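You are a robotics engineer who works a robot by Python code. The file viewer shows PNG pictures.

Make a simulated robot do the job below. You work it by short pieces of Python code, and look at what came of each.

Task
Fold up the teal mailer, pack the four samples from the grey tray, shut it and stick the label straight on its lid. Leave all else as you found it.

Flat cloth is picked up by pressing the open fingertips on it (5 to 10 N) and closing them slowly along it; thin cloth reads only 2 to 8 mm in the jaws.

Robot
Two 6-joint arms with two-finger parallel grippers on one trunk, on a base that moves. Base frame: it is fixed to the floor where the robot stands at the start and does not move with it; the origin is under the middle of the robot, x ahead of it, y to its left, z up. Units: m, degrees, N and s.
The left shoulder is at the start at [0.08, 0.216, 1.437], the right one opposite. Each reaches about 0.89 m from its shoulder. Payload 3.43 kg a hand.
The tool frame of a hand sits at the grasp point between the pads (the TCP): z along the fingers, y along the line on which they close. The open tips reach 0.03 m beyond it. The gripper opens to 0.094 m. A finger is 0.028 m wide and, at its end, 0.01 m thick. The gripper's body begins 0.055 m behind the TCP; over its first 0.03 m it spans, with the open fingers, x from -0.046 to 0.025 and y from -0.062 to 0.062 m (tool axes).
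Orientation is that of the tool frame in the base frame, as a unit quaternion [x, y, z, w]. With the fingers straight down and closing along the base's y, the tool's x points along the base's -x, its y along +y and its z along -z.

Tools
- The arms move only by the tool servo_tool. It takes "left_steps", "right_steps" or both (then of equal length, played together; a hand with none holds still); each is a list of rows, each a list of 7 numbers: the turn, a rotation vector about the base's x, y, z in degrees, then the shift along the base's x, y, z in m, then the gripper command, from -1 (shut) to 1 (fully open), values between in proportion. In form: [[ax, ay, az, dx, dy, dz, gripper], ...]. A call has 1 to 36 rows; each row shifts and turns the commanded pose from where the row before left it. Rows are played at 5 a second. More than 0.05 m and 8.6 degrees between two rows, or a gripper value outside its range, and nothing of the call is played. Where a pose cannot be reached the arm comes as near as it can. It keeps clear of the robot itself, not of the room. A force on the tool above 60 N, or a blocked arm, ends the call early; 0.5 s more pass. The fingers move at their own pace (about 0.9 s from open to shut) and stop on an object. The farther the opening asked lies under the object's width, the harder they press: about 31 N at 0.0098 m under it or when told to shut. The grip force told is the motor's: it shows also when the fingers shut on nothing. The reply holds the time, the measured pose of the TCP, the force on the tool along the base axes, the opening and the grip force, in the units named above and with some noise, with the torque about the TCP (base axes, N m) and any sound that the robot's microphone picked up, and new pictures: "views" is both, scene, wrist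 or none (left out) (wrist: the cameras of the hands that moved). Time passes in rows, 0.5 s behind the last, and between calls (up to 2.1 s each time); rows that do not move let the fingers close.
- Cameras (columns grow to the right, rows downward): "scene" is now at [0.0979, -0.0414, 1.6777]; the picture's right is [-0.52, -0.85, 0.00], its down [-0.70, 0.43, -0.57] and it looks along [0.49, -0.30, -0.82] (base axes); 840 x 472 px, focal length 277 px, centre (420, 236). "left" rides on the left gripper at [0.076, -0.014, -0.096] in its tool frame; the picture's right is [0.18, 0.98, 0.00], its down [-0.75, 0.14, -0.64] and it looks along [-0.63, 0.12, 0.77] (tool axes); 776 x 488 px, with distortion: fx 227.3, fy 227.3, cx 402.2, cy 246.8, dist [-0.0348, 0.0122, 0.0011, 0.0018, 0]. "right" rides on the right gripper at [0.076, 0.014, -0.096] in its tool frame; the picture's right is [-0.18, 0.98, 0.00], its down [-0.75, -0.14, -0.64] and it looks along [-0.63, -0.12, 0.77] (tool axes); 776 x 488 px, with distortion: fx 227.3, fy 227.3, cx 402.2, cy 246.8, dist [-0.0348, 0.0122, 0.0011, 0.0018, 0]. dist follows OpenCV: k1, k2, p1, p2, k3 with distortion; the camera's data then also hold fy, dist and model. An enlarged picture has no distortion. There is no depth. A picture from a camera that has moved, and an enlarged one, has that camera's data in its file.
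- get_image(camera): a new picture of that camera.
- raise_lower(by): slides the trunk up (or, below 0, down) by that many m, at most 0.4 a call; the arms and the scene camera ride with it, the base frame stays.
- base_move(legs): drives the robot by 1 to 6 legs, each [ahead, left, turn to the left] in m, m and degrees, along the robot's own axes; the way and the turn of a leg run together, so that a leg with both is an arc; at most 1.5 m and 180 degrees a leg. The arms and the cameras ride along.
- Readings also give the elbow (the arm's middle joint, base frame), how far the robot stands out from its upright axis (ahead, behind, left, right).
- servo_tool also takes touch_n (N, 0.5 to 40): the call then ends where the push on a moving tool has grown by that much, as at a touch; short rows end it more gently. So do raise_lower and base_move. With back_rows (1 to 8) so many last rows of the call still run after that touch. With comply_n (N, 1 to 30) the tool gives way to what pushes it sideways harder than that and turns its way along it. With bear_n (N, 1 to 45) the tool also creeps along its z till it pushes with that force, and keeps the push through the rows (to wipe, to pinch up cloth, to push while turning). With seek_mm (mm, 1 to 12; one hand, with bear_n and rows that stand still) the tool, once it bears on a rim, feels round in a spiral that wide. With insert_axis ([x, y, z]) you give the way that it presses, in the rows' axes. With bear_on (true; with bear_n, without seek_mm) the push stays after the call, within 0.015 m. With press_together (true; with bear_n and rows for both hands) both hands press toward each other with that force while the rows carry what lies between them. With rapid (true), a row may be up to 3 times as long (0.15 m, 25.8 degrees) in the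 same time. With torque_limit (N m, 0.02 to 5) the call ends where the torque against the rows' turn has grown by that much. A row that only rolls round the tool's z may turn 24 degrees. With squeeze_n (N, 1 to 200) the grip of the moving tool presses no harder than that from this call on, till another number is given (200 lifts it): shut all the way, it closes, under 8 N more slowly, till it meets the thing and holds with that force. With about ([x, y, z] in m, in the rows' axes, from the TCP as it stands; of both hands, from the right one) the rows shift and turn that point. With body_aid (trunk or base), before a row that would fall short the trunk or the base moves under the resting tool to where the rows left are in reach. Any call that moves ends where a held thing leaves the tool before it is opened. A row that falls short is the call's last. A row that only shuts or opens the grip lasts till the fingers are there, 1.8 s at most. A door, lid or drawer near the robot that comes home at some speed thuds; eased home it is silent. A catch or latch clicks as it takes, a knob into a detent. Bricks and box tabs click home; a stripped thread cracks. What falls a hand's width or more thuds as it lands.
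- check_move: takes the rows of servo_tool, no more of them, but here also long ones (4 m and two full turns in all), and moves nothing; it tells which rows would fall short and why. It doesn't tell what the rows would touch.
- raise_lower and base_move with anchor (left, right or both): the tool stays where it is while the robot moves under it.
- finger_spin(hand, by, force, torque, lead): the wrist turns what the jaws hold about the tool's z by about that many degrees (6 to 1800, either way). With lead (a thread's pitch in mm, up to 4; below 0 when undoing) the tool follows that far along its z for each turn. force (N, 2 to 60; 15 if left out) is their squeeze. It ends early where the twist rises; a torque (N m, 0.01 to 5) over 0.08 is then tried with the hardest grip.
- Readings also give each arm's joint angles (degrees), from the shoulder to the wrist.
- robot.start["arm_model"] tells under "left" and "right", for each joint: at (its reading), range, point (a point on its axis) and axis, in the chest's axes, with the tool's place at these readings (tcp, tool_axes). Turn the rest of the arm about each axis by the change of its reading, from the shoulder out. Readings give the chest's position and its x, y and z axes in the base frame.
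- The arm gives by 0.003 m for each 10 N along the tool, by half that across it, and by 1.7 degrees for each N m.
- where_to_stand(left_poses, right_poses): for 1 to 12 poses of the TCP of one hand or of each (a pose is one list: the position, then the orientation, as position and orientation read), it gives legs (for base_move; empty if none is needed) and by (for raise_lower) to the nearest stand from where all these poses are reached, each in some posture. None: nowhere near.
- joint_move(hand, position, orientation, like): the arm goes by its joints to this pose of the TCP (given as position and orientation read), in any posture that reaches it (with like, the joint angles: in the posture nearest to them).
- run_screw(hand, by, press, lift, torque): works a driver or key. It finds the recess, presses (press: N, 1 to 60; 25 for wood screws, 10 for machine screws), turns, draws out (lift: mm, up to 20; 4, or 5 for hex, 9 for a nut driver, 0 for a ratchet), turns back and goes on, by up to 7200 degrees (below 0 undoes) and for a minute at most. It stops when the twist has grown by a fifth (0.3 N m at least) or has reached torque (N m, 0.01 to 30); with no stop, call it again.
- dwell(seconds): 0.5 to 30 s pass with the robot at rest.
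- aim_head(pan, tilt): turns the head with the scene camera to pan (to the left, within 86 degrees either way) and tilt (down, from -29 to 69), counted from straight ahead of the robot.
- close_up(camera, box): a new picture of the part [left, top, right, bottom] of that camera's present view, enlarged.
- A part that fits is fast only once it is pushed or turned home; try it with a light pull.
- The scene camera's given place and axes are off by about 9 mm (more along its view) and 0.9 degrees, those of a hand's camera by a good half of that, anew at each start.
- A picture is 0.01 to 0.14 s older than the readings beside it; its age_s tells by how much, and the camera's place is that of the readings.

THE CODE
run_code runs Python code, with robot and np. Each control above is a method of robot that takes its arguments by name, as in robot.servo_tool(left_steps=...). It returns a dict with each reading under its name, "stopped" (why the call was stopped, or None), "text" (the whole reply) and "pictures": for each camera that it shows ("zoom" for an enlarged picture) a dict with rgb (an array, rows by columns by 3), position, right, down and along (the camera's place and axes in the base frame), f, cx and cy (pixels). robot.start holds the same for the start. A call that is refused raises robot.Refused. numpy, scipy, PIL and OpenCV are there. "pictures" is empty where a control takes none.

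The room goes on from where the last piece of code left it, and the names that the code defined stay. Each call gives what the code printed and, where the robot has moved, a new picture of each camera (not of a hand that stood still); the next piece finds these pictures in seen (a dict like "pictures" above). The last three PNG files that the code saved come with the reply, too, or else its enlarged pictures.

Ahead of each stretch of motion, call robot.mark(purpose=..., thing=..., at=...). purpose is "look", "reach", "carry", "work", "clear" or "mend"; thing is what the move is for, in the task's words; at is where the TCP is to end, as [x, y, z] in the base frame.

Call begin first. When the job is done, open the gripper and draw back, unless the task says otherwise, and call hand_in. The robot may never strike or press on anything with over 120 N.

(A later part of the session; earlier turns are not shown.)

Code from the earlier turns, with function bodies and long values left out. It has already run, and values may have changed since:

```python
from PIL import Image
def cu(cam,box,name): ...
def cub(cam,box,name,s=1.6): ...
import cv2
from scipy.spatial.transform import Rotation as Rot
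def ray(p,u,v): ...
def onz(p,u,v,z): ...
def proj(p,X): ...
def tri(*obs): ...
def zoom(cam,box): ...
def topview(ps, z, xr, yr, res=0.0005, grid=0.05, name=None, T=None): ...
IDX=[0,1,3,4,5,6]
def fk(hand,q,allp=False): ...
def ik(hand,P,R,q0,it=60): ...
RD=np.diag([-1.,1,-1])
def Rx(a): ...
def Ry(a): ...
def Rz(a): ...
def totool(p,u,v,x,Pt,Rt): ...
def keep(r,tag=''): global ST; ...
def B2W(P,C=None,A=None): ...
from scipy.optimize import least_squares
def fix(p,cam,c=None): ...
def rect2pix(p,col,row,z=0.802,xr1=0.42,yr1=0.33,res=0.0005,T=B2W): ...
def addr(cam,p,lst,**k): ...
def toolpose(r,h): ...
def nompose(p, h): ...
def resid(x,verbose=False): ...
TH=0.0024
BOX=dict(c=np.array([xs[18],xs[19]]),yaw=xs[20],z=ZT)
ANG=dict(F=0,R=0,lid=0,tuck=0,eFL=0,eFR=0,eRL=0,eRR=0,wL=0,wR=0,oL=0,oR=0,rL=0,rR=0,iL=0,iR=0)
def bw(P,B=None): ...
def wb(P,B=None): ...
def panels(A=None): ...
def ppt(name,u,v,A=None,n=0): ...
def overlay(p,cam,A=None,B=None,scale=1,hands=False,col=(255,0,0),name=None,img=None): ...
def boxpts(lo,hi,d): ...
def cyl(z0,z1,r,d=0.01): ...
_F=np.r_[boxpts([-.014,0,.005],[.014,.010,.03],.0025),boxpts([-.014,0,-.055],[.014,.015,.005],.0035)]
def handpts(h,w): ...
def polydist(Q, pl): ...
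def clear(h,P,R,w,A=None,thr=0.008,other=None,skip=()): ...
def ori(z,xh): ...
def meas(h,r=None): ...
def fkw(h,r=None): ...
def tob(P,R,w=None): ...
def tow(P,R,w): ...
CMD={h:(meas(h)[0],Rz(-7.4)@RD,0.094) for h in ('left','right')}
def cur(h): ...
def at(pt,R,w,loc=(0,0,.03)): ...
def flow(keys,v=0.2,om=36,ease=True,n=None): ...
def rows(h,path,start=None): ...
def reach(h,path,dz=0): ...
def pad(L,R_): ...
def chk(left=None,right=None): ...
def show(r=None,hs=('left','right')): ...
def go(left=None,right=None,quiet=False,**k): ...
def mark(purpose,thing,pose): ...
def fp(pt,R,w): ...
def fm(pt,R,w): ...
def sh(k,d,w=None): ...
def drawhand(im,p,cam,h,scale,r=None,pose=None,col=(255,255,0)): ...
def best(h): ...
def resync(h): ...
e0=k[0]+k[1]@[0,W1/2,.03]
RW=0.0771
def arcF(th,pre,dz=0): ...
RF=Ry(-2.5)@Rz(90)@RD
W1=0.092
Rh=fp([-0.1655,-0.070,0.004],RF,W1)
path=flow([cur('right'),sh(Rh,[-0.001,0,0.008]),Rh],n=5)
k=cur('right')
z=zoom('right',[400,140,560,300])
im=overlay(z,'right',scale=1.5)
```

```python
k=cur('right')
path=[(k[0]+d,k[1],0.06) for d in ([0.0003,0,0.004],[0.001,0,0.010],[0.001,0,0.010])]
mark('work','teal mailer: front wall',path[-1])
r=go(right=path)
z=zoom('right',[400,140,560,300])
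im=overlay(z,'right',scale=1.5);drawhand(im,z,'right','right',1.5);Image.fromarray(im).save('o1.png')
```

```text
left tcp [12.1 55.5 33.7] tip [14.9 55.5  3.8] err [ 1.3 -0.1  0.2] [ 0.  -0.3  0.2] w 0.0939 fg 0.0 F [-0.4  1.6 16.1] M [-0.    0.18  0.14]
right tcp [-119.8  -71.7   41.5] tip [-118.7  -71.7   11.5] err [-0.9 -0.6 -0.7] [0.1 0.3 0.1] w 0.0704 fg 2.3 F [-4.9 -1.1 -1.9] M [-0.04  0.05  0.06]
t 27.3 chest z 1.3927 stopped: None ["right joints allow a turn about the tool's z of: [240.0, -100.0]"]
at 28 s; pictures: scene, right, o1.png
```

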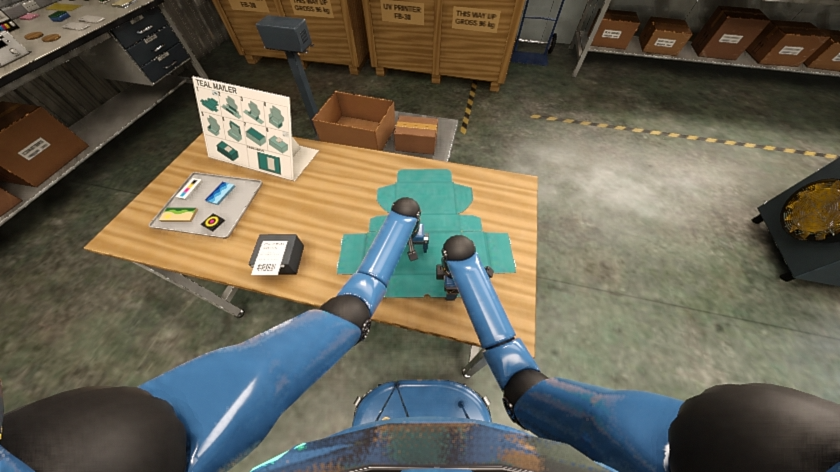

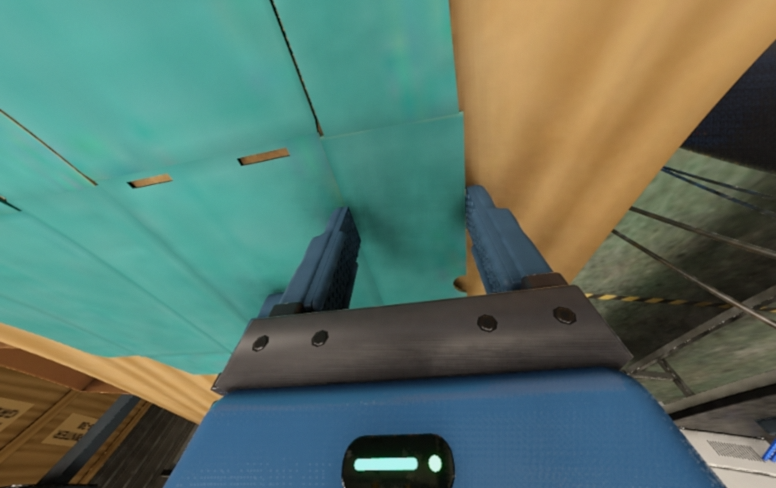

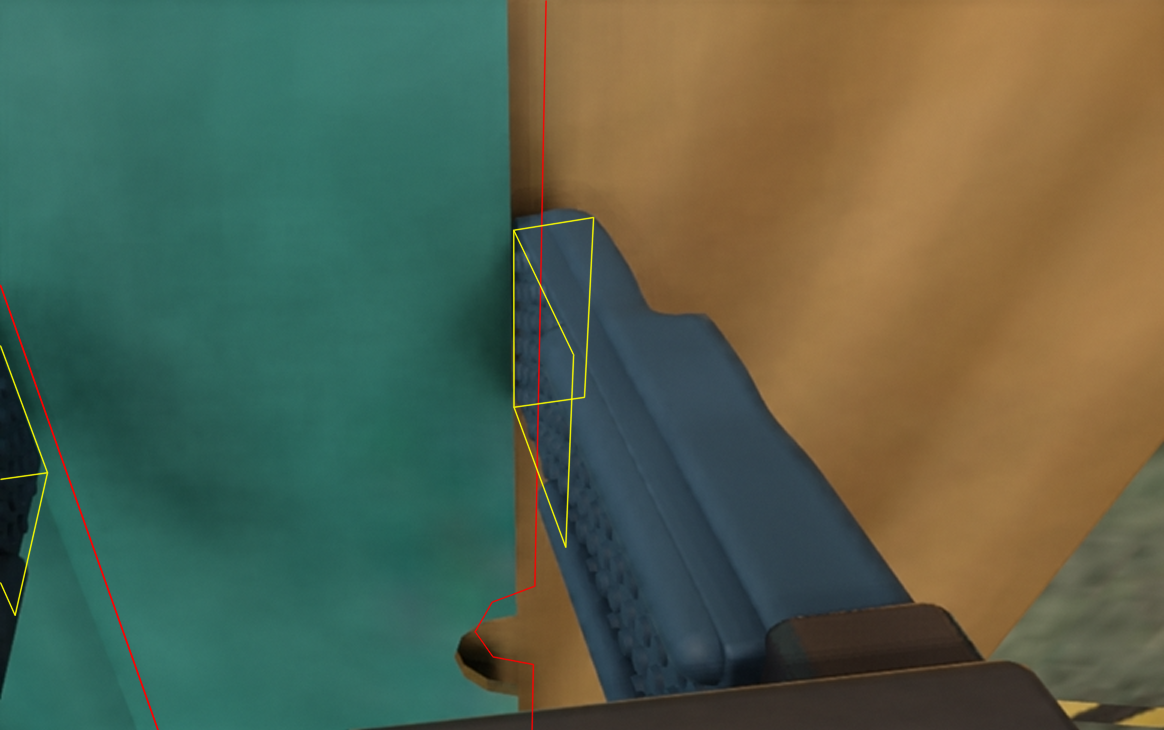

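```python
k=cur('right');th0=7.5
def d_arc(th,th0,R=RW): return np.array([R*(np.cos(np.radians(th0))-np.cos(np.radians(th))),0,R*(np.sin(np.radians(th))-np.sin(np.radians(th0)))])
path=[(k[0]+d_arc(th,th0),k[1],0.06) for th in (12,19,27,35,43,50,55,55,55)]
for p_ in path[::2]: print(clear('right',*p_,other=cur('left')))
mark('work','teal mailer: front wall',path[-1])
r=go(right=path)
z=zoom('right',[280,40,560,300])
im=overlay(z,'right',A=dict(F=55),scale=1.5);drawhand(im,z,'right','right',1.5);Image.fromarray(im).save('o1.png')
```

```text
{}
{}
{'hands': 28}
{'hands': 26}
{'hands': 26}
left tcp [12.2 55.5 33.7] tip [14.9 55.5  3.8] err [ 1.4 -0.1  0.2] [-0.  -0.2  0.2] w 0.0939 fg 0.1 F [-1.   0.9 18.4] M [0.02 0.22 0.08]
right tcp [-85.1 -70.9  95.5] tip [-83.6 -70.8  65.5] err [1.6 0.2 0.2] [ 0.1 -0.3 -0.3] w 0.0585 fg 0.1 F [-0.1  0.5 -0.9] M [-0.    0.03 -0.01]
t 30.4 chest z 1.3928 stopped: None ["right joints allow a turn about the tool's z of: [240.0, -100.0]"]
at 30 s; pictures: scene, right, o1.png
```

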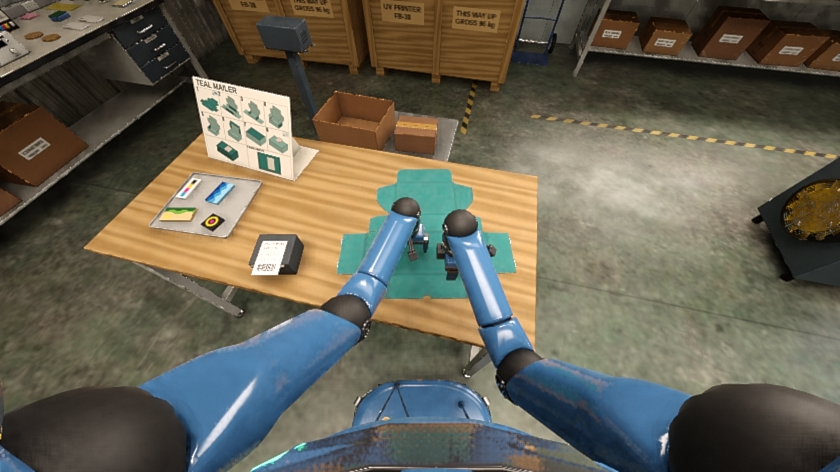

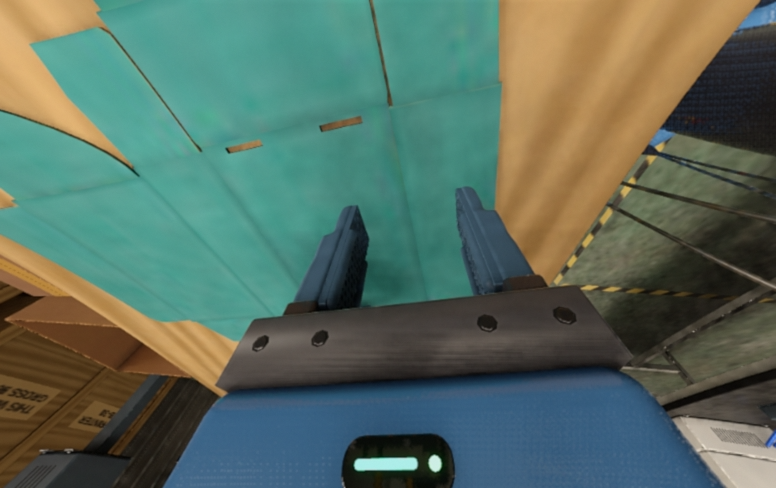

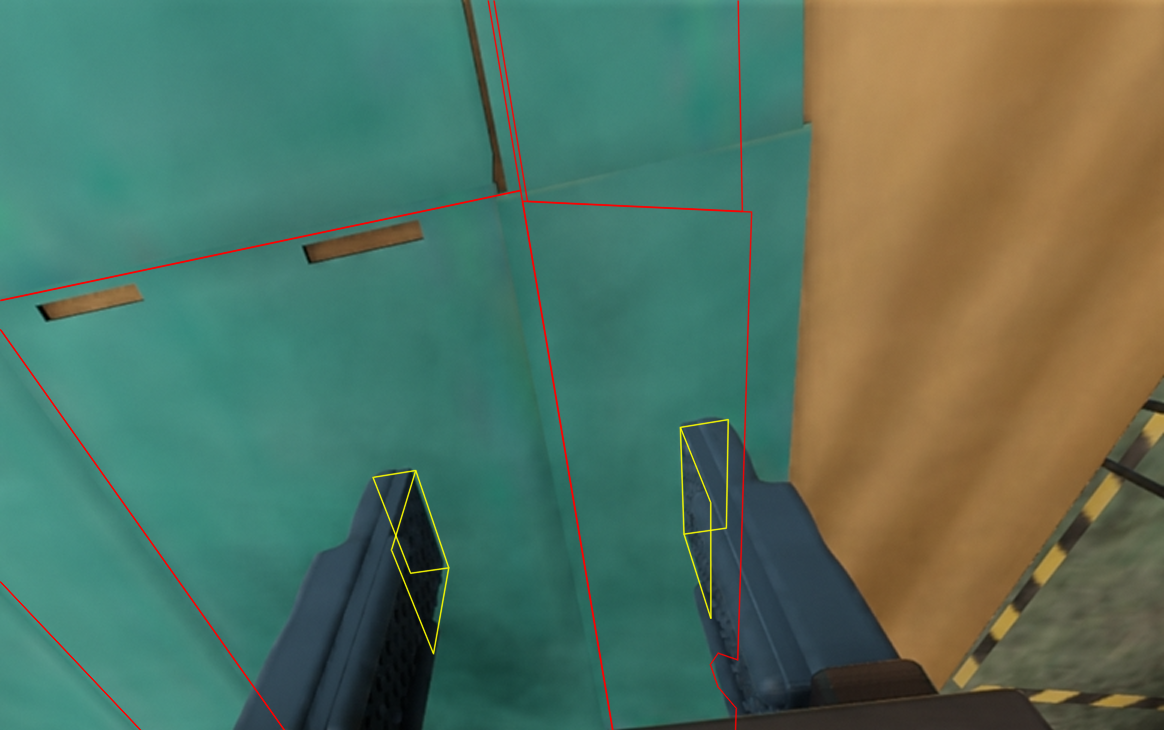

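```python
def tealness(rgb):
    a=rgb.astype(np.float32)+8; return (a[...,1]-a[...,0])/(a[...,1]+a[...,0])
def woodness(rgb):
    a=rgb.astype(np.float32)+8; return (a[...,0]-a[...,2])/(a[...,0]+a[...,2])
def edgefit(pics,free,A=None,names=None,rng=(0.006,0.003,0.002),n_off=TH/2,verbose=True):
    """fit silhouette teal/table; free: list of 'x','y','yaw' or angle names"""
    A={**ANG,**(A or {})};B=dict(BOX);B['c']=BOX['c'].copy()
    def unpack(x):
        A2=dict(A);B2=dict(B);B2['c']=B['c'].copy()
        for n,v in zip(free,x):
            if n=='x':B2['c'][0]+=v/1e3
            elif n=='y':B2['c'][1]+=v/1e3
            elif n=='yaw':B2['yaw']+=v
            else:A2[n]+=v
        return A2,B2
    S=[]
    for k,(pl,R,t) in panels(A).items():
        if names and k not in names: continue
        for i in range(len(pl)):
            a,b=pl[i],pl[(i+1)%len(pl)];L=np.linalg.norm(b-a)
            for f in (np.arange(int(L/0.006))+.5)/max(1,int(L/0.006)): S.append((k,a+f*(b-a)+[0,0,n_off],(b-a)/L))
    ks=np.array([s[0] for s in S]);Pf=np.array([s[1] for s in S]);Df=np.array([s[2] for s in S])
    def world(x):
        A2,B2=unpack(x);PN=panels(A2);X=np.zeros_like(Pf);D=X.copy()
        for k in set(ks): m=ks==k;X[m]=Pf[m]@PN[k][1].T+PN[k][2];D[m]=Df[m]@PN[k][1].T
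        return bw(X,B2),D@Rz(B2['yaw']).T
    x=np.zeros(len(free));pre=[(fix(p,c),tealness(p['rgb']),woodness(p['rgb'])) for c,p in pics]
    for rg in rng:
        X,D=world(x);M=[]
        for q,T,Wd in pre:
            uv=proj(q,X);d=proj(q,X+D*.001)-uv;d/=np.linalg.norm(d,axis=1,keepdims=True)+1e-9;nn=d[:,::-1]*[1,-1]
            dep=(X-q['position'])@q['along'];sc=q['f']/np.maximum(dep,1e-3);ss=np.linspace(-1,1,61)
            G=uv[:,None]+nn[:,None]*(ss[None,:,None]*np.maximum(rg*sc,3)[:,None,None]);G=np.clip(G,-10,3000).astype(np.float32)
            t=cv2.remap(T,G[...,0],G[...,1],cv2.INTER_LINEAR,borderValue=0);w=cv2.remap(Wd,G[...,0],G[...,1],cv2.INTER_LINEAR,borderValue=0)
            I=[];U=[]
            for i in np.where(dep>0.4*np.linalg.norm(X-q['position'],axis=1))[0]:
                for tt,ww,g in ((t[i],w[i],G[i]),(t[i,::-1],w[i,::-1],G[i,::-1])):
                    if tt[:5].min()>0.2 and ww[-5:].min()>0.2:
                        j=np.argmax(tt<0.1)
                        if tt[j:].max()<0.12: I.append(i);U.append(g[j])
            if I: M.append((q,np.array(I),np.array(U),nn[I],sc[I]))
        def res(x):
            X,_=world(x);return np.concatenate([((proj(q,X[I])-U)*n_).sum(1)/s*1e3 for q,I,U,n_,s in M])
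        s=least_squares(res,x,loss='soft_l1',f_scale=0.4,diff_step=None,x_scale=1.0);x=s.x
    A2,B2=unpack(x)
    if verbose: print('n',[len(m[1]) for m in M],'med',np.median(np.abs(s.fun)).round(2),dict(zip(free,x.round(2).tolist())),'c',B2['c'],'yaw',round(B2['yaw'],2))
    return A2,B2
def scenetiles(box=(300,160,560,320)):
    l,t,r_,b=box;w=(r_-l)/2;h=(b-t)/2
    return [('scene',zoom('scene',[int(l+i*w),int(t+j*h),int(l+(i+1)*w),int(t+(j+1)*h)])) for i in (0,1) for j in (0,1)]
def img(c): return robot.get_image(camera=c)['pictures'][c]
pics=scenetiles()
A2,B2=edgefit(pics,['x','y','yaw'],rng=(0.012,0.005,0.003),names=[k for k in panels() if k not in('F','eFL','eFR')])
BOX.update(B2)
pr=[('right',zoom('right',[380,0,620,150])),('right',zoom('right',[380,140,620,290]))]
print(edgefit(pics,['F'],names=['F','eFL','eFR'])[0]['F'],edgefit(pr,['F'],names=['F','eFL','eFR'])[0]['F'])
z=zoom('right',[280,40,560,300]);overlay(z,'right',scale=1.5,name='o1')
z=zoom('scene',[330,230,530,320]);overlay(z,'scene',scale=1.6,name='o2');
cub('scene',[390,280,460,310],'o3',1.6);
```

```text
n [104, 24, 86, 23] med 0.43 {'x': 2.78, 'y': -0.72, 'yaw': 0.66} c [ 0.6562 -0.4223] yaw -7.15
n [26, 21] med 0.11 {'F': -1.53} c [ 0.6562 -0.4223] yaw -7.15
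n [14, 10] med 0.09 {'F': -4.53} c [ 0.6562 -0.4223] yaw -7.15
-1.5309581319315742 -4.5331567664551775
at 30 s; pictures: o1.png, o2.png, o3.png
```

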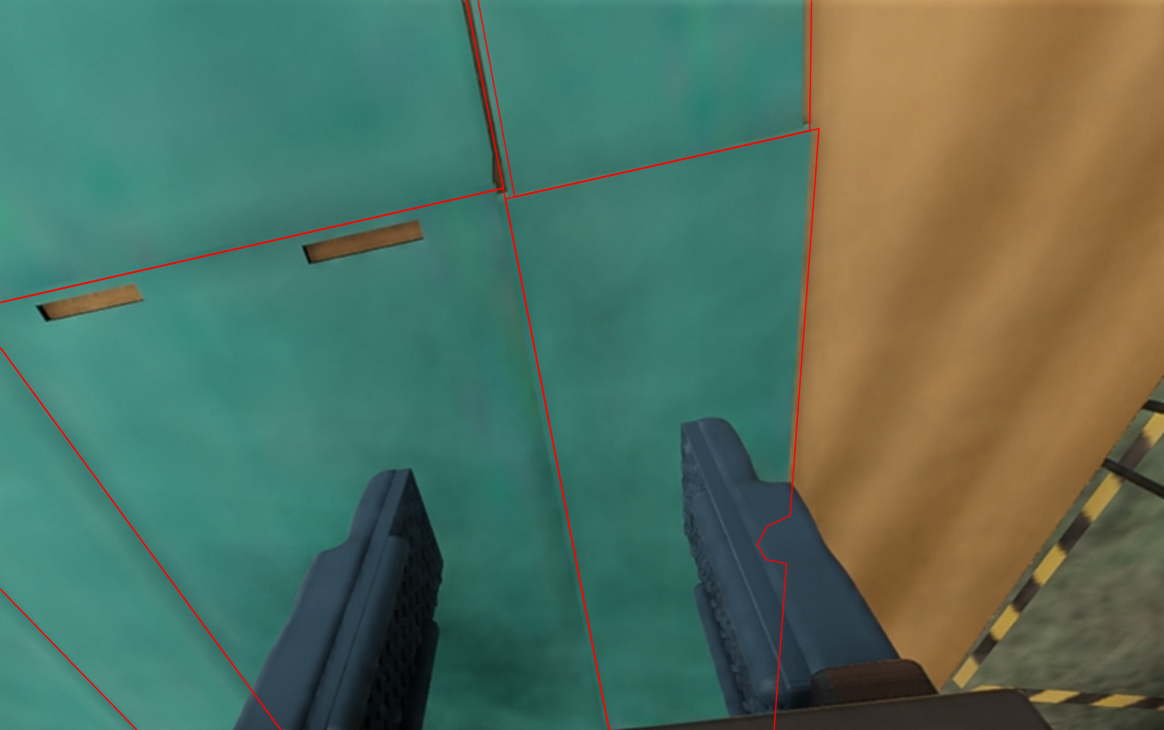

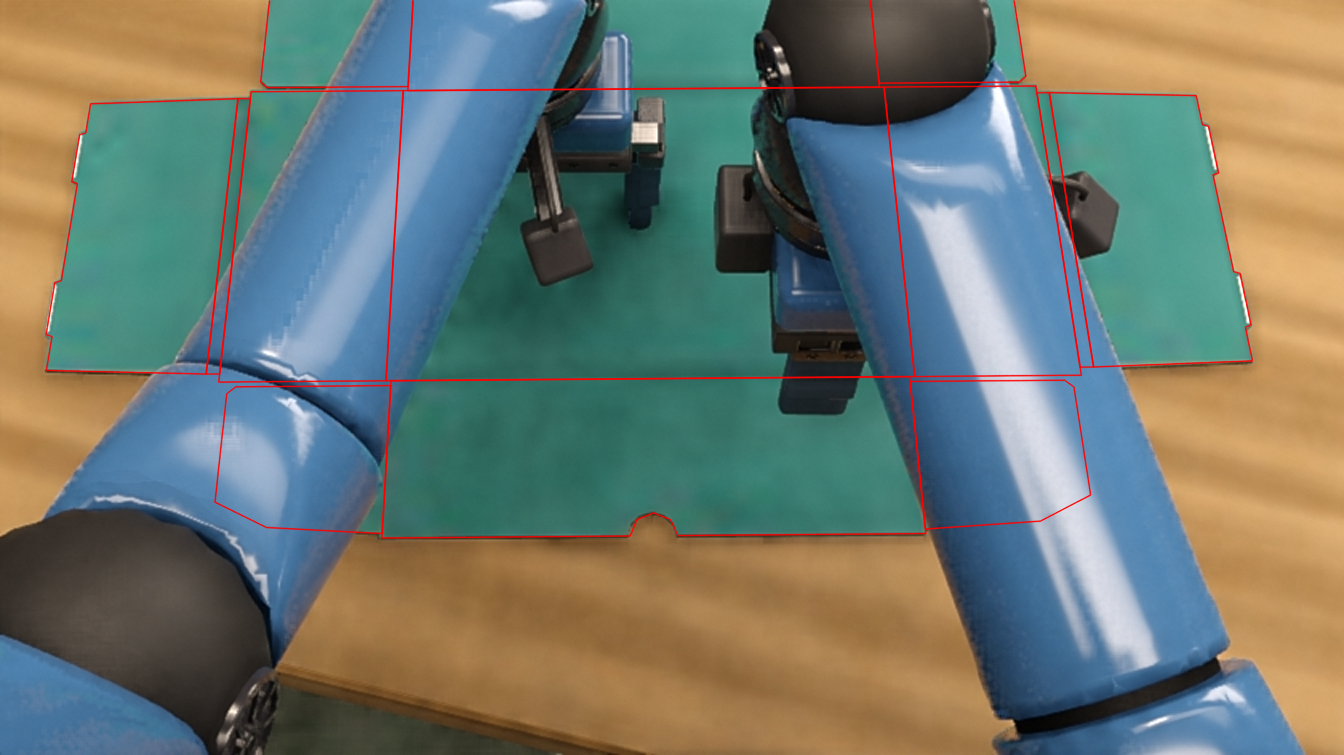

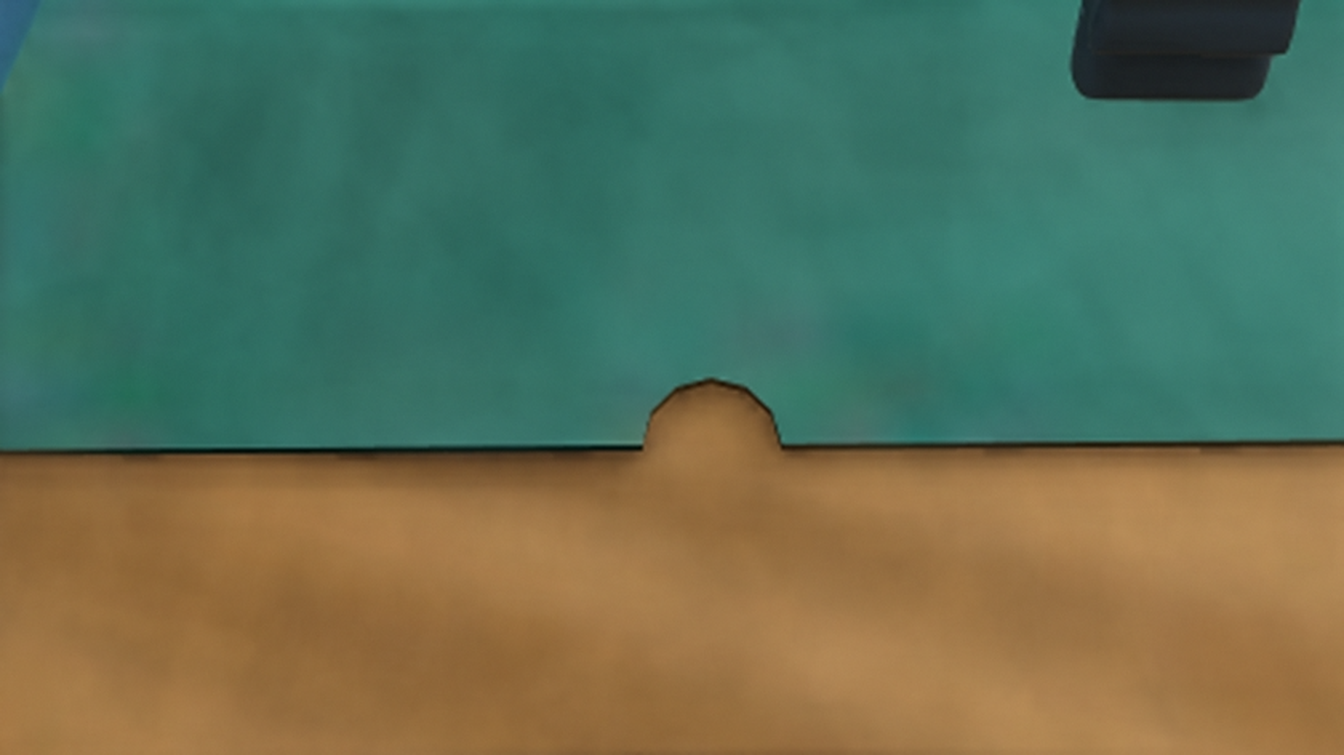

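```python
q=fix(z,'scene');P,R,w=meas('right')
for zz in (-0.11,-0.12,-0.13,-0.14,-0.15,-0.16):
    o=[]
    for u,v in ((716,166),(716,262),(770,272)):
        oo,d=ray(q,u/1.6,v/1.6);oo=R.T@(oo-P);d=R.T@d;o.append((oo+d*(zz-oo[2])/d[2])[:2]*1e3)
    print(zz,np.round(o).tolist())
sc=img('scene')
tl=[zoom('scene',b) for b in ([470,300,610,380],[330,290,470,370],[470,160,610,240],[470,230,610,310])]
_=topview([fix(p,'scene') for p in [sc]+tl],0.0,(-0.42,0.45),(-0.55,0.55),0.0008,name='top',T=bw)
```

```text
-0.11 [[-49.0, -6.0], [-50.0, 34.0], [-30.0, 38.0]]
-0.12 [[-49.0, -1.0], [-50.0, 39.0], [-31.0, 42.0]]
-0.13 [[-50.0, 5.0], [-51.0, 43.0], [-32.0, 47.0]]
-0.14 [[-51.0, 10.0], [-51.0, 48.0], [-33.0, 52.0]]
-0.15 [[-51.0, 15.0], [-52.0, 53.0], [-33.0, 56.0]]
-0.16 [[-52.0, 21.0], [-53.0, 57.0], [-34.0, 61.0]]
at 30 s; pictures: top.png
```

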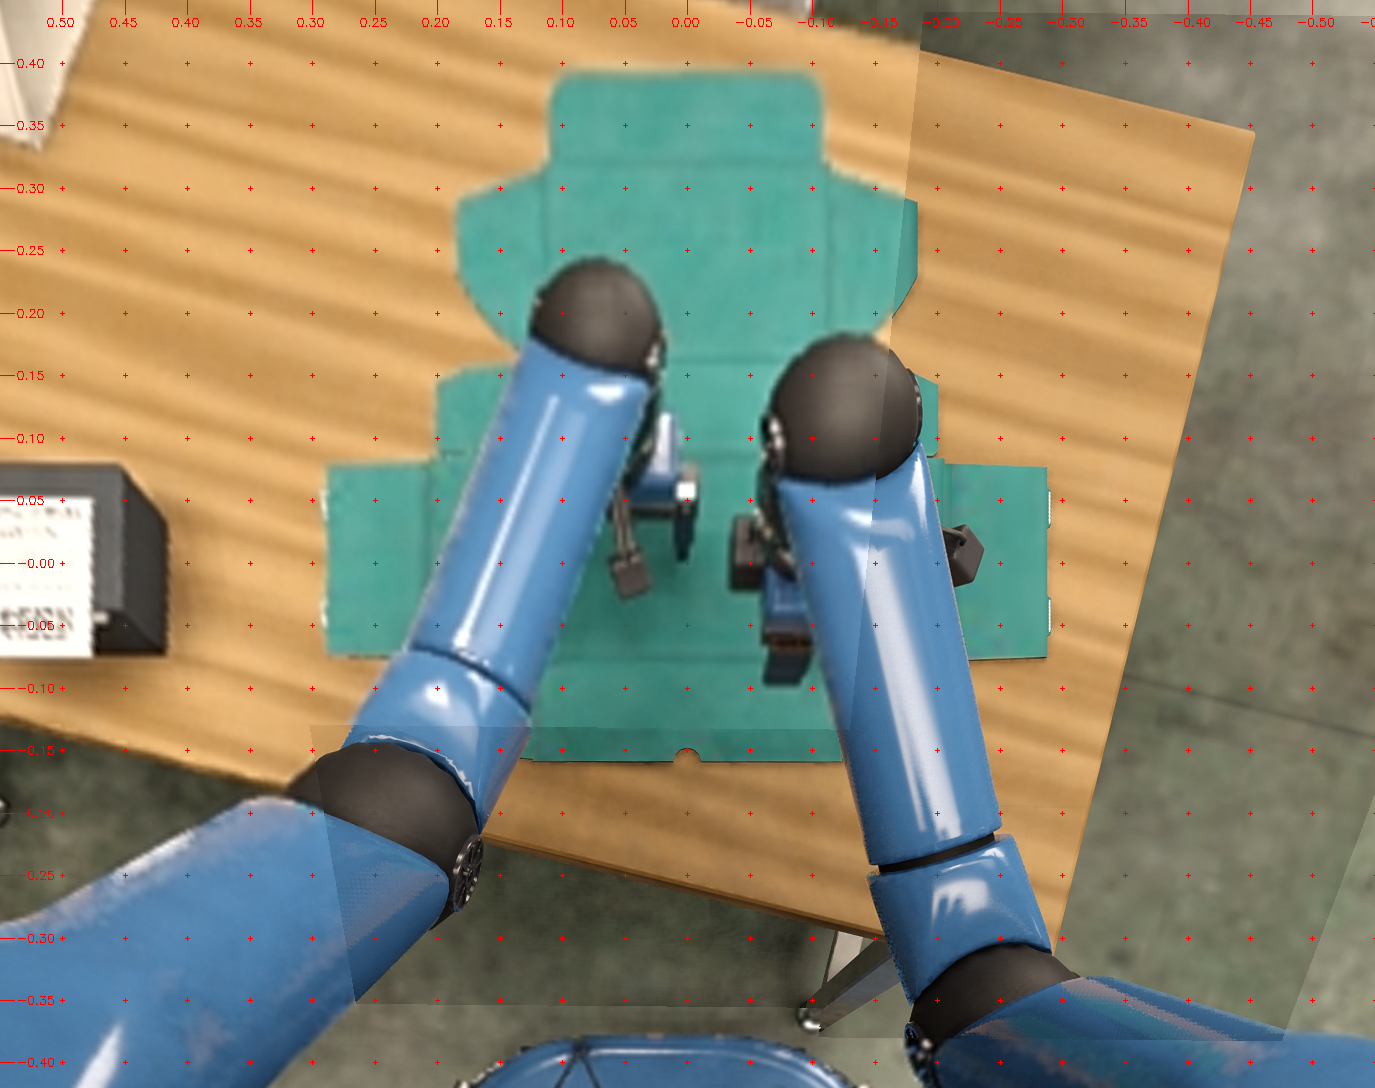

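```python
_BODY=np.r_[boxpts([-.025,-.062,-.085],[.025,.062,-.055],.005),boxpts([-.047,-.021,-.09],[-.02,.021,-.055],.005),boxpts([-.025,-.052,-.115],[.025,.052,-.085],.007),cyl(-.17,-.115,.042),cyl(-.25,-.17,.05)]
def handpts(h,w):
    s=-1 if h=='left' else 1
    cam=np.r_[boxpts([.066,s*.014-.018,-.127],[.104,s*.014+.018,-.086],.006),boxpts([.03,min(-.008,s*.02),-.135],[.085,max(.008,s*.02),-.115],.008)]
    return dict(fp=_F+[0,w/2,0],fm=_F*[1,-1,1]-[0,w/2,0],body=_BODY,cam=cam)
# table in world
TC=bw([-0.330,-0.289,0])[:2];TA=BOX['yaw']-13.8;print(TC,TA)
def reach2(h,path,st,q0=None):
    c=np.array([st[0],st[1],st[2]-BOX['z']]);M=Rz(st[3] if len(st)>3 else 0);q=np.array(q0 if q0 is not None else ST[h+'_joint angles']);qs=[];es=[]
    for k in path:
        q,e=ik(h,M.T@(k[0]-c),M.T@k[1],q,it=100);qs.append(q[IDX].round().astype(int).tolist());es.append(round(e*1e3))
    return es,qs
def wingstate(th):
    d=min(1,th/28);return dict(R=th,lid=12*d,wR=14*d)
def rodpose(th,zd,xh,ins=0.03,u=240):
    A=wingstate(th);e=ppt('wR',u,-183,A);_,Rp,_=panels(A)['wR'];n=-Rp[:,2]
    R=ori(zd,xh);ed=Rp[:,0];m=np.cross(ed,R[:,2]);m/=np.linalg.norm(m);m*=np.sign(m@n)
    off=0.014*abs(m@R[:,0])+0.011*abs(m@R[:,1])+0.0012
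    return at(e+m*off+R[:,2]*ins,R,0.0),A
for st in [(-0.46,-0.02,1.35),(-0.46,-0.02,1.31),(-0.44,-0.02,1.33)]:
  for zd,xh in [((0.45,0.72,-0.53),(0,0,1)),((0.45,0.72,-0.53),(-1,0,0))]:
    ps=[rodpose(th,zd,xh,ins=0.018 if th==0 else 0.03) for th in (0,15,30,50,70,90,115)]
    print(st,zd,xh,reach2('right',[p[0] for p in ps],st))
for xh in ((0,0,1),(-1,0,0)):
  for th in (0,15,30,50,70,90,115):
    p_,A=rodpose(th,(0.45,0.72,-0.53),xh,ins=0.018 if th==0 else 0.03)
    print(th,(p_[0]*1e3).round(),clear('right',*p_,A=A,thr=0.015))
```

```text
[ 0.2927 -0.668 ] -20.951602777618028
(-0.46, -0.02, 1.35) (0.45, 0.72, -0.53) (0, 0, 1) ([621, 523, 452, 408, 383, 378, 396], [[12, 42, 16, 70, -58, -172], [12, 34, 42, 61, -65, -172], [12, 25, 66, 56, -74, -172], [13, 18, 83, 54, -80, -172], [14, 10, 98, 54, -85, -172], [16, 3, 108, 55, -88, -172], [18, -7, 115, 55, -88, -172]])
(-0.46, -0.02, 1.35) (0.45, 0.72, -0.53) (-1, 0, 0) ([10, 0, 0, 0, 0, 0, 0], [[12, 39, 23, 67, -59, -33], [11, 34, 42, 61, -65, -20], [12, 25, 66, 56, -74, -7], [13, 18, 83, 55, -80, 1], [14, 11, 97, 54, -85, 6], [16, 3, 108, 55, -88, 7], [18, -7, 115, 55, -88, 4]])
(-0.46, -0.02, 1.31) (0.45, 0.72, -0.53) (0, 0, 1) ([547, 476, 419, 379, 354, 347, 364], [[12, 36, 35, 63, -64, -172], [12, 31, 54, 58, -70, -172], [12, 25, 73, 55, -78, -172], [13, 19, 89, 54, -84, -172], [14, 12, 103, 54, -89, -172], [16, 5, 113, 55, -92, -172], [18, -6, 121, 55, -92, -172]])
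(-0.46, -0.02, 1.31) (0.45, 0.72, -0.53) (-1, 0, 0) ([0, 0, 0, 0, 0, 0, 0], [[12, 36, 36, 62, -64, -24], [11, 31, 55, 58, -70, -11], [12, 25, 73, 55, -78, 0], [13, 19, 89, 54, -84, 7], [14, 13, 102, 54, -89, 12], [16, 5, 113, 55, -92, 13], [18, -6, 120, 55, -92, 10]])
(-0.44, -0.02, 1.33) (0.45, 0.72, -0.53) (0, 0, 1) ([555, 484, 428, 389, 366, 363, 384], [[13, 33, 37, 63, -64, -172], [12, 28, 56, 58, -70, -172], [13, 21, 75, 55, -77, -172], [13, 15, 91, 54, -84, -172], [15, 8, 104, 54, -88, -172], [17, 1, 114, 55, -91, -172], [19, -9, 121, 56, -91, -172]])
(-0.44, -0.02, 1.33) (0.45, 0.72, -0.53) (-1, 0, 0) ([0, 0, 0, 0, 0, 0, 0], [[12, 33, 39, 63, -64, -25], [12, 27, 57, 58, -70, -12], [13, 21, 75, 55, -77, -2], [14, 15, 90, 54, -84, 5], [15, 9, 103, 54, -88, 9], [17, 1, 114, 55, -91, 10], [19, -10, 121, 56, -91, 6]])
0 [ 235. -202.   -7.] {'fp-table': -34.7, 'fp-wR': 3.7, 'fm-table': -34.7, 'fm-wR': 0.6, 'body-table': -17.6}
15 [ 234. -195.   46.] {'fp-wR': 6.7, 'fm-wR': -0.7}
30 [ 207. -194.   96.] {'fp-wR': 8.8, 'fm-wR': -0.4}
50 [ 166. -192.  134.] {'fp-wR': 10.2, 'fm-wR': -0.9}
70 [ 114. -189.  155.] {'fp-wR': 11.1, 'fm-wR': -1.2}
90 [  62. -187.  157.] {'fp-wR': 11.3, 'fm-wR': -1.1}
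115 [   3. -182.  137.] {'fp-wR': 4.8, 'fm-wR': -1.2}
0 [ 235. -199.   -2.] {'fp-table': -21.9, 'fp-wR': 1.0, 'fm-table': -29.9, 'fm-wR': 11.2, 'body-table': -29.7, 'cam-table': 12.3}
15 [ 233. -193.   48.] {'fp-wR': -1.1, 'fm-wR': 10.7}
30 [ 206. -193.   97.] {'fp-wR': -0.6, 'fm-wR': 9.5}
50 [ 167. -194.  133.] {'fp-wR': -0.8, 'fm-wR': 7.7}
70 [ 118. -192.  154.] {'fp-wR': -1.0, 'fm-wR': 5.0}
90 [  63. -188.  157.] {'fp-wR': -0.1, 'fm-wR': 1.1}
115 [   2. -182.  137.] {'fp-wR': -0.0, 'fm-wR': -1.1}
at 30 s; pictures: none, as the robot has not moved
```

```python
resync('left');resync('right')
k=cur('left');eL=k[0]+k[1]@[.014,0,.03];print(eL*1e3)
yawL=-7.45-BOX['yaw']
def Lhold(e,lean,yaw=yawL,w=0.094): return at(e,Rz(yaw)@Ry(-lean)@RD,w,(.014,0,.03))
N=14;wv=np.ones(N);wv[0]=wv[-1]=.4;tt=np.cumsum(wv)/wv.sum()
D=np.array([-0.127,0.035,0])
e1=eL+[0,0,-0.004]
Lp=[Lhold(e1+D*t,5+30*t) for t in tt]
ZD=(0.48,0.70,-0.53);XH=(-1,0,0)
pw,_=rodpose(0,ZD,XH,ins=-0.03,u=232)
Rpre=sh(pw,D+[-0.02,0,0.06])
Rp=flow([cur('right'),(np.array([-0.05,-0.14,0.11]),Rot.from_matrix([cur('right')[1],Rpre[1]]).mean().as_matrix(),0.03),Rpre],n=N)
print(np.abs(np.array(rows('right',Rp)))[:,:3].max(), [round(np.linalg.norm(r_[:3]),1) for r_ in rows('right',Rp)])
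for i in range(0,N,2): print(clear('right',*Rp[i],other=Lp[i]))
chk(Lp,Rp)
```

```text
[-1.7245 55.7656  2.4452]
7.171004923984688 [np.float64(4.0), np.float64(8.9), np.float64(8.9), np.float64(8.9), np.float64(8.9), np.float64(8.9), np.float64(8.9), np.float64(8.9), np.float64(8.9), np.float64(8.9), np.float64(8.9), np.float64(8.9), np.float64(8.9), np.float64(4.0)]
{}
{}
{}
{}
{}
{}
{}
L 14 {'bad': [], 'lo': array([-30., -12.,  62., -19., -82.,  20.]), 'hi': array([-20.,  26., 103.,  -2., -61.,  35.]), 'step': np.float64(6.0)}
R 14 {'bad': [], 'lo': array([ -16.,   10.,   62.,    2., -106.,  -69.]), 'hi': array([ 17.,  21.,  97.,  59., -72., -17.]), 'step': np.float64(6.0)}
every row is in reach
at 30 s; pictures: scene
```

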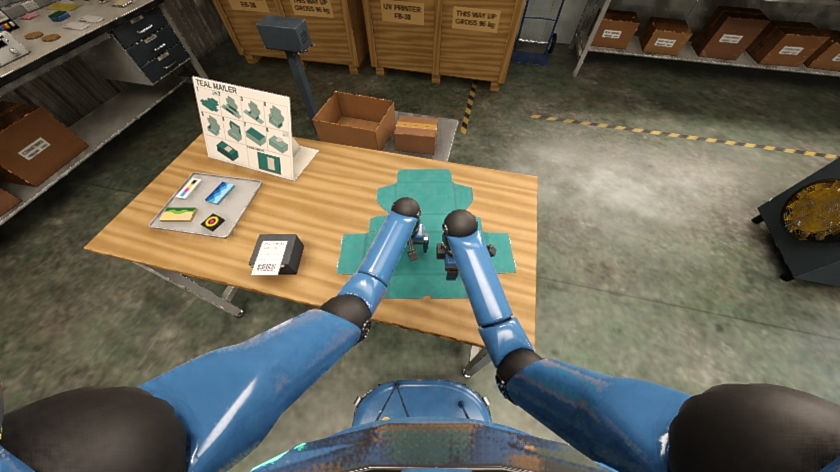

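```python
N=17;wv=np.ones(N);wv[0]=wv[-1]=.4;tt=np.cumsum(wv)/wv.sum()
e1=eL+[0,0,-0.003]
Lp=[Lhold(e1+D*t,5+30*t) for t in tt]
Rp=flow([cur('right'),(np.array([-0.05,-0.14,0.11]),Rot.from_matrix([cur('right')[1],Rpre[1]]).mean().as_matrix(),0.03),Rpre],n=N)
mark('carry','teal mailer: slide it to the table corner',Lp[-1])
r=go(Lp,Rp,squeeze_n=200)
k=tob(*meas('left'));print((k[0]+k[1]@[.014,0,.03])*1e3)
```

```text
left tcp [-130.1   86.4   34.6] tip [-112.1   86.1   10.6] err [ 4.3 -4.4  2.6] [-0.1 -1.8 -0.3] w 0.0934 fg 0.0 F [10.6 -1.  23.6] M [ 0.21 -0.47 -0.08]
right tcp [  56.  -197.5   83.9] tip [  70.4 -176.5   68. ] err [-0.3 -0.1  0.6] [-0.1 -0.1  0. ] w 0.0001 fg 24.3 F [ 0.4  0.6 -0.7] M [ 0.   -0.01  0.01]
t 35.0 chest z 1.3921 stopped: None ["left joints allow a turn about the tool's z of: [200.0, -130.0]", "right joints allow a turn about the tool's z of: [180.0, -150.0]"]
[-123.3567   86.2457    2.1921]
at 35 s; pictures: scene, right, left
```

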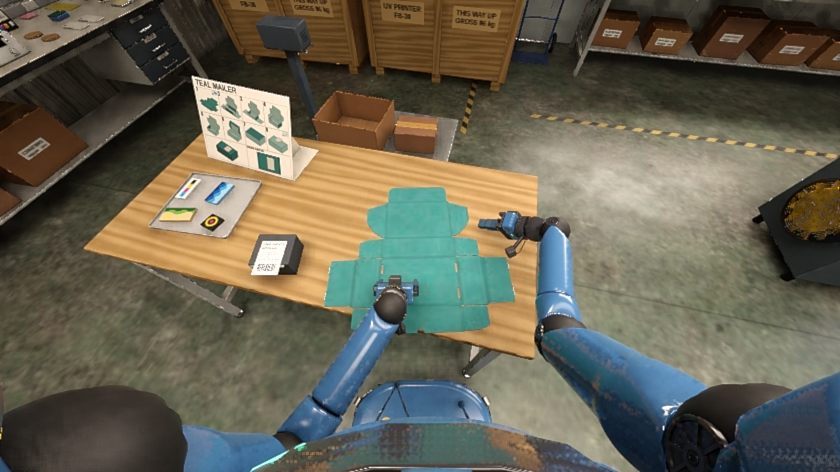

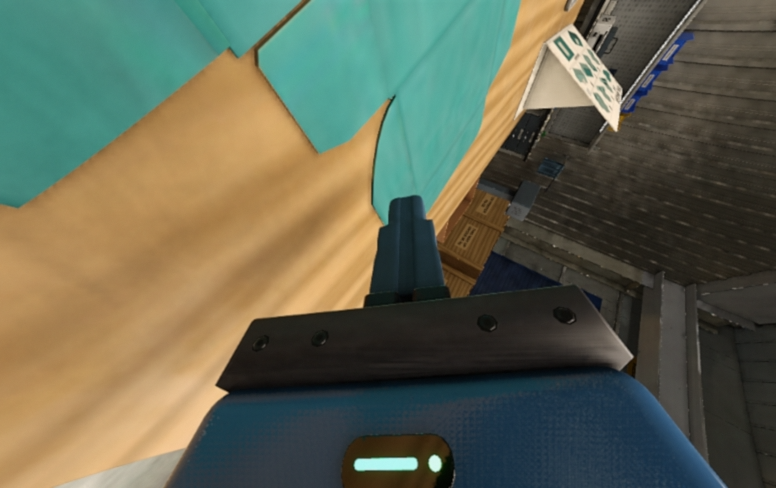

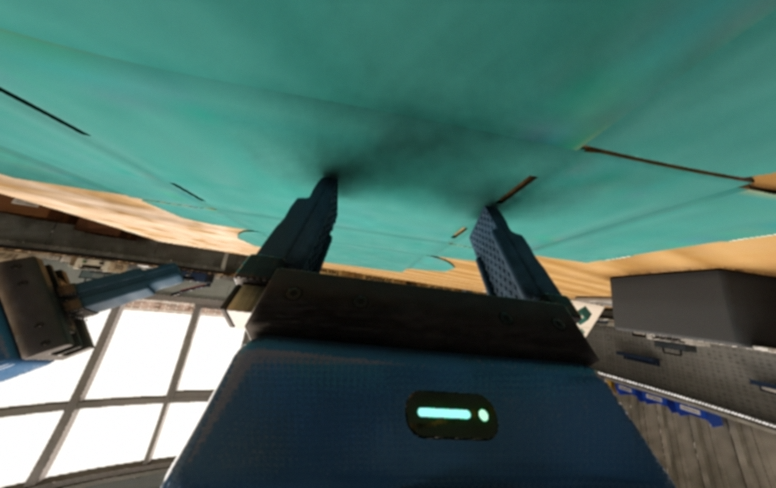

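```python
BOX['c']=bw([-0.105,0.02,0])[:2]
pics=scenetiles((310,180,530,340))
A2,B2=edgefit(pics,['x','y','yaw'],rng=(0.03,0.015,0.006,0.003))
BOX.update(B2)
z=zoom('scene',[290,175,570,345]);overlay(z,'scene',scale=1.6,name='o2');
k=tob(*meas('left'));print((k[0]+k[1]@[.014,0,.03])*1e3)
def tableinfo():
    c=wb([TC[0],TC[1],0.8]);a=np.radians(TA-BOX['yaw']);t=-np.tan(a)
    print('corner',c[:2].round(3),'X0',round(c[0]-t*c[1],3),'Y0',round(c[1]+t*c[0],3),'slope',round(t,3))
    print('robot',wb(ST['chest position'])[:2].round(3),round(ST['robot x, y, heading'][2]-BOX['yaw'],1))
tableinfo()
```

```text
n [95, 50, 106, 76] med 0.56 {'x': 5.31, 'y': 1.9, 'yaw': 1.04} c [ 0.5598 -0.3875] yaw -6.11
[-22.2313  64.1121   2.1921]
corner [-0.236 -0.307] X0 -0.154 Y0 -0.37 slope 0.265
robot [-0.471  0.001] -1.4
at 35 s; pictures: o2.png
```

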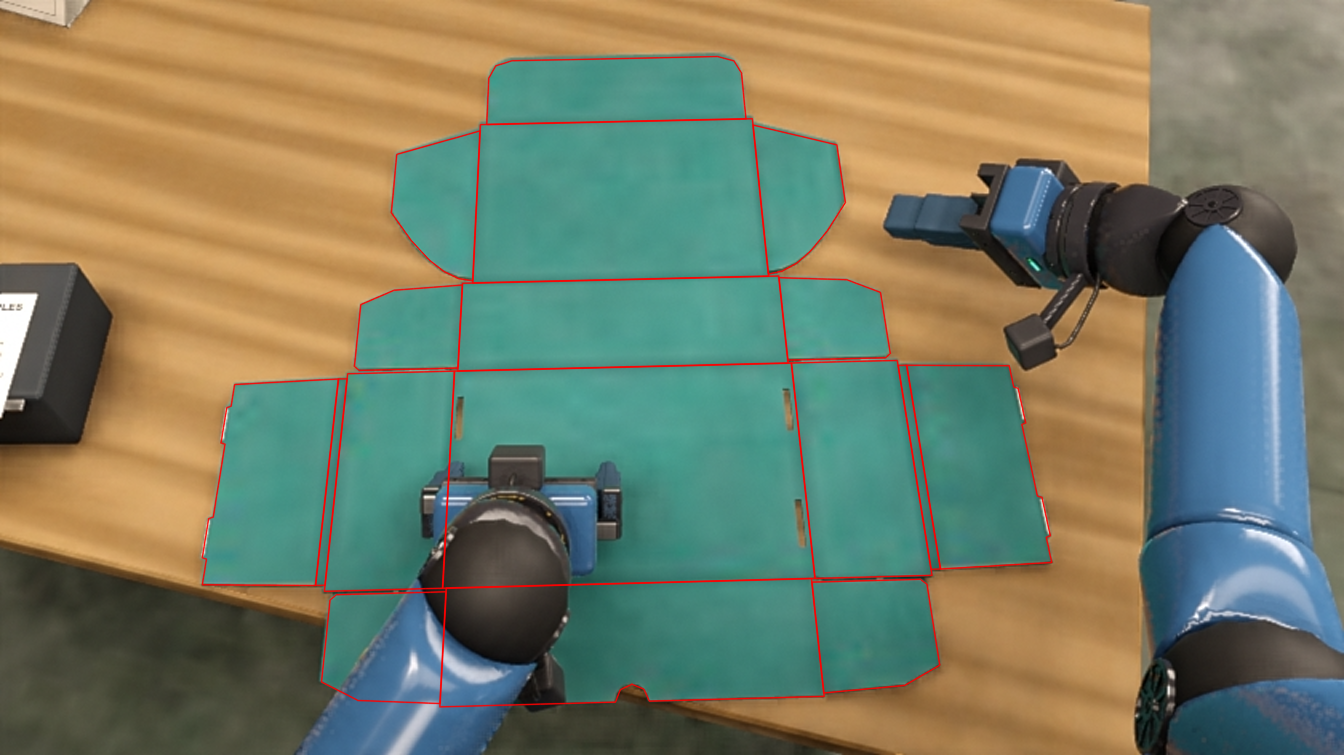

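```python
def after_base(r0,r1):
    # carry the commanded poses along with the chest
    for h in CMD:
        P0,R0=fkw(h,r0);P1,R1=fkw(h,r1)
        a=r1['robot x, y, heading'][2]-r0['robot x, y, heading'][2]
        CMD[h]=(best(h),Rz(a)@CMD[h][1],CMD[h][2])
r0=ST
robot.mark(purpose='carry',thing='teal mailer: slide it to the table corner',at=[float(x) for x in meas('left')[0]+Rz(-7.5)@[-0.115,-0.26,0]])
r=keep(robot.base_move(legs=[[-0.115,-0.26,0]]));after_base(r0,r);show()
BOX['c']=bw([-0.11,-0.235,0])[:2]
z=zoom('scene',[290,175,570,345]);overlay(z,'scene',scale=1.6,name='o2');
```

```text
left tcp [-53.2  21.9  35.8] tip [-35.4  21.6  11.7] err [ 0.3 -0.2 -0.3] [ 0.1 -1.5  0.1] w 0.0938 fg 0.0 F [-0.2 -1.4  0.3] M [0.03 0.   0.01]
right tcp [ 131.3 -269.7   84.6] tip [ 146.1 -249.    68.7] err [ 1.1 -0.4  0.4] [-0.1 -0.1 -0.1] w 0.0001 fg 23.9 F [ 0.1 -0.4  0.5] M [ 0.03 -0.02  0.01]
t 37.3 chest z 1.3935 stopped: stopped in leg 1: the force on the tool passed its limit at 82 N (the readings are from after the stop); the commanded pose is now the measured one ['stops so far: 1, the hardest at 82 N', 'stopped in leg 1: the force on the tool passed its limit at 82 N (the readings are from after the stop); the commanded pose is now the measured one']
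at 37 s; hardest force stop 82 N; pictures: scene, right, left, o2.png
```

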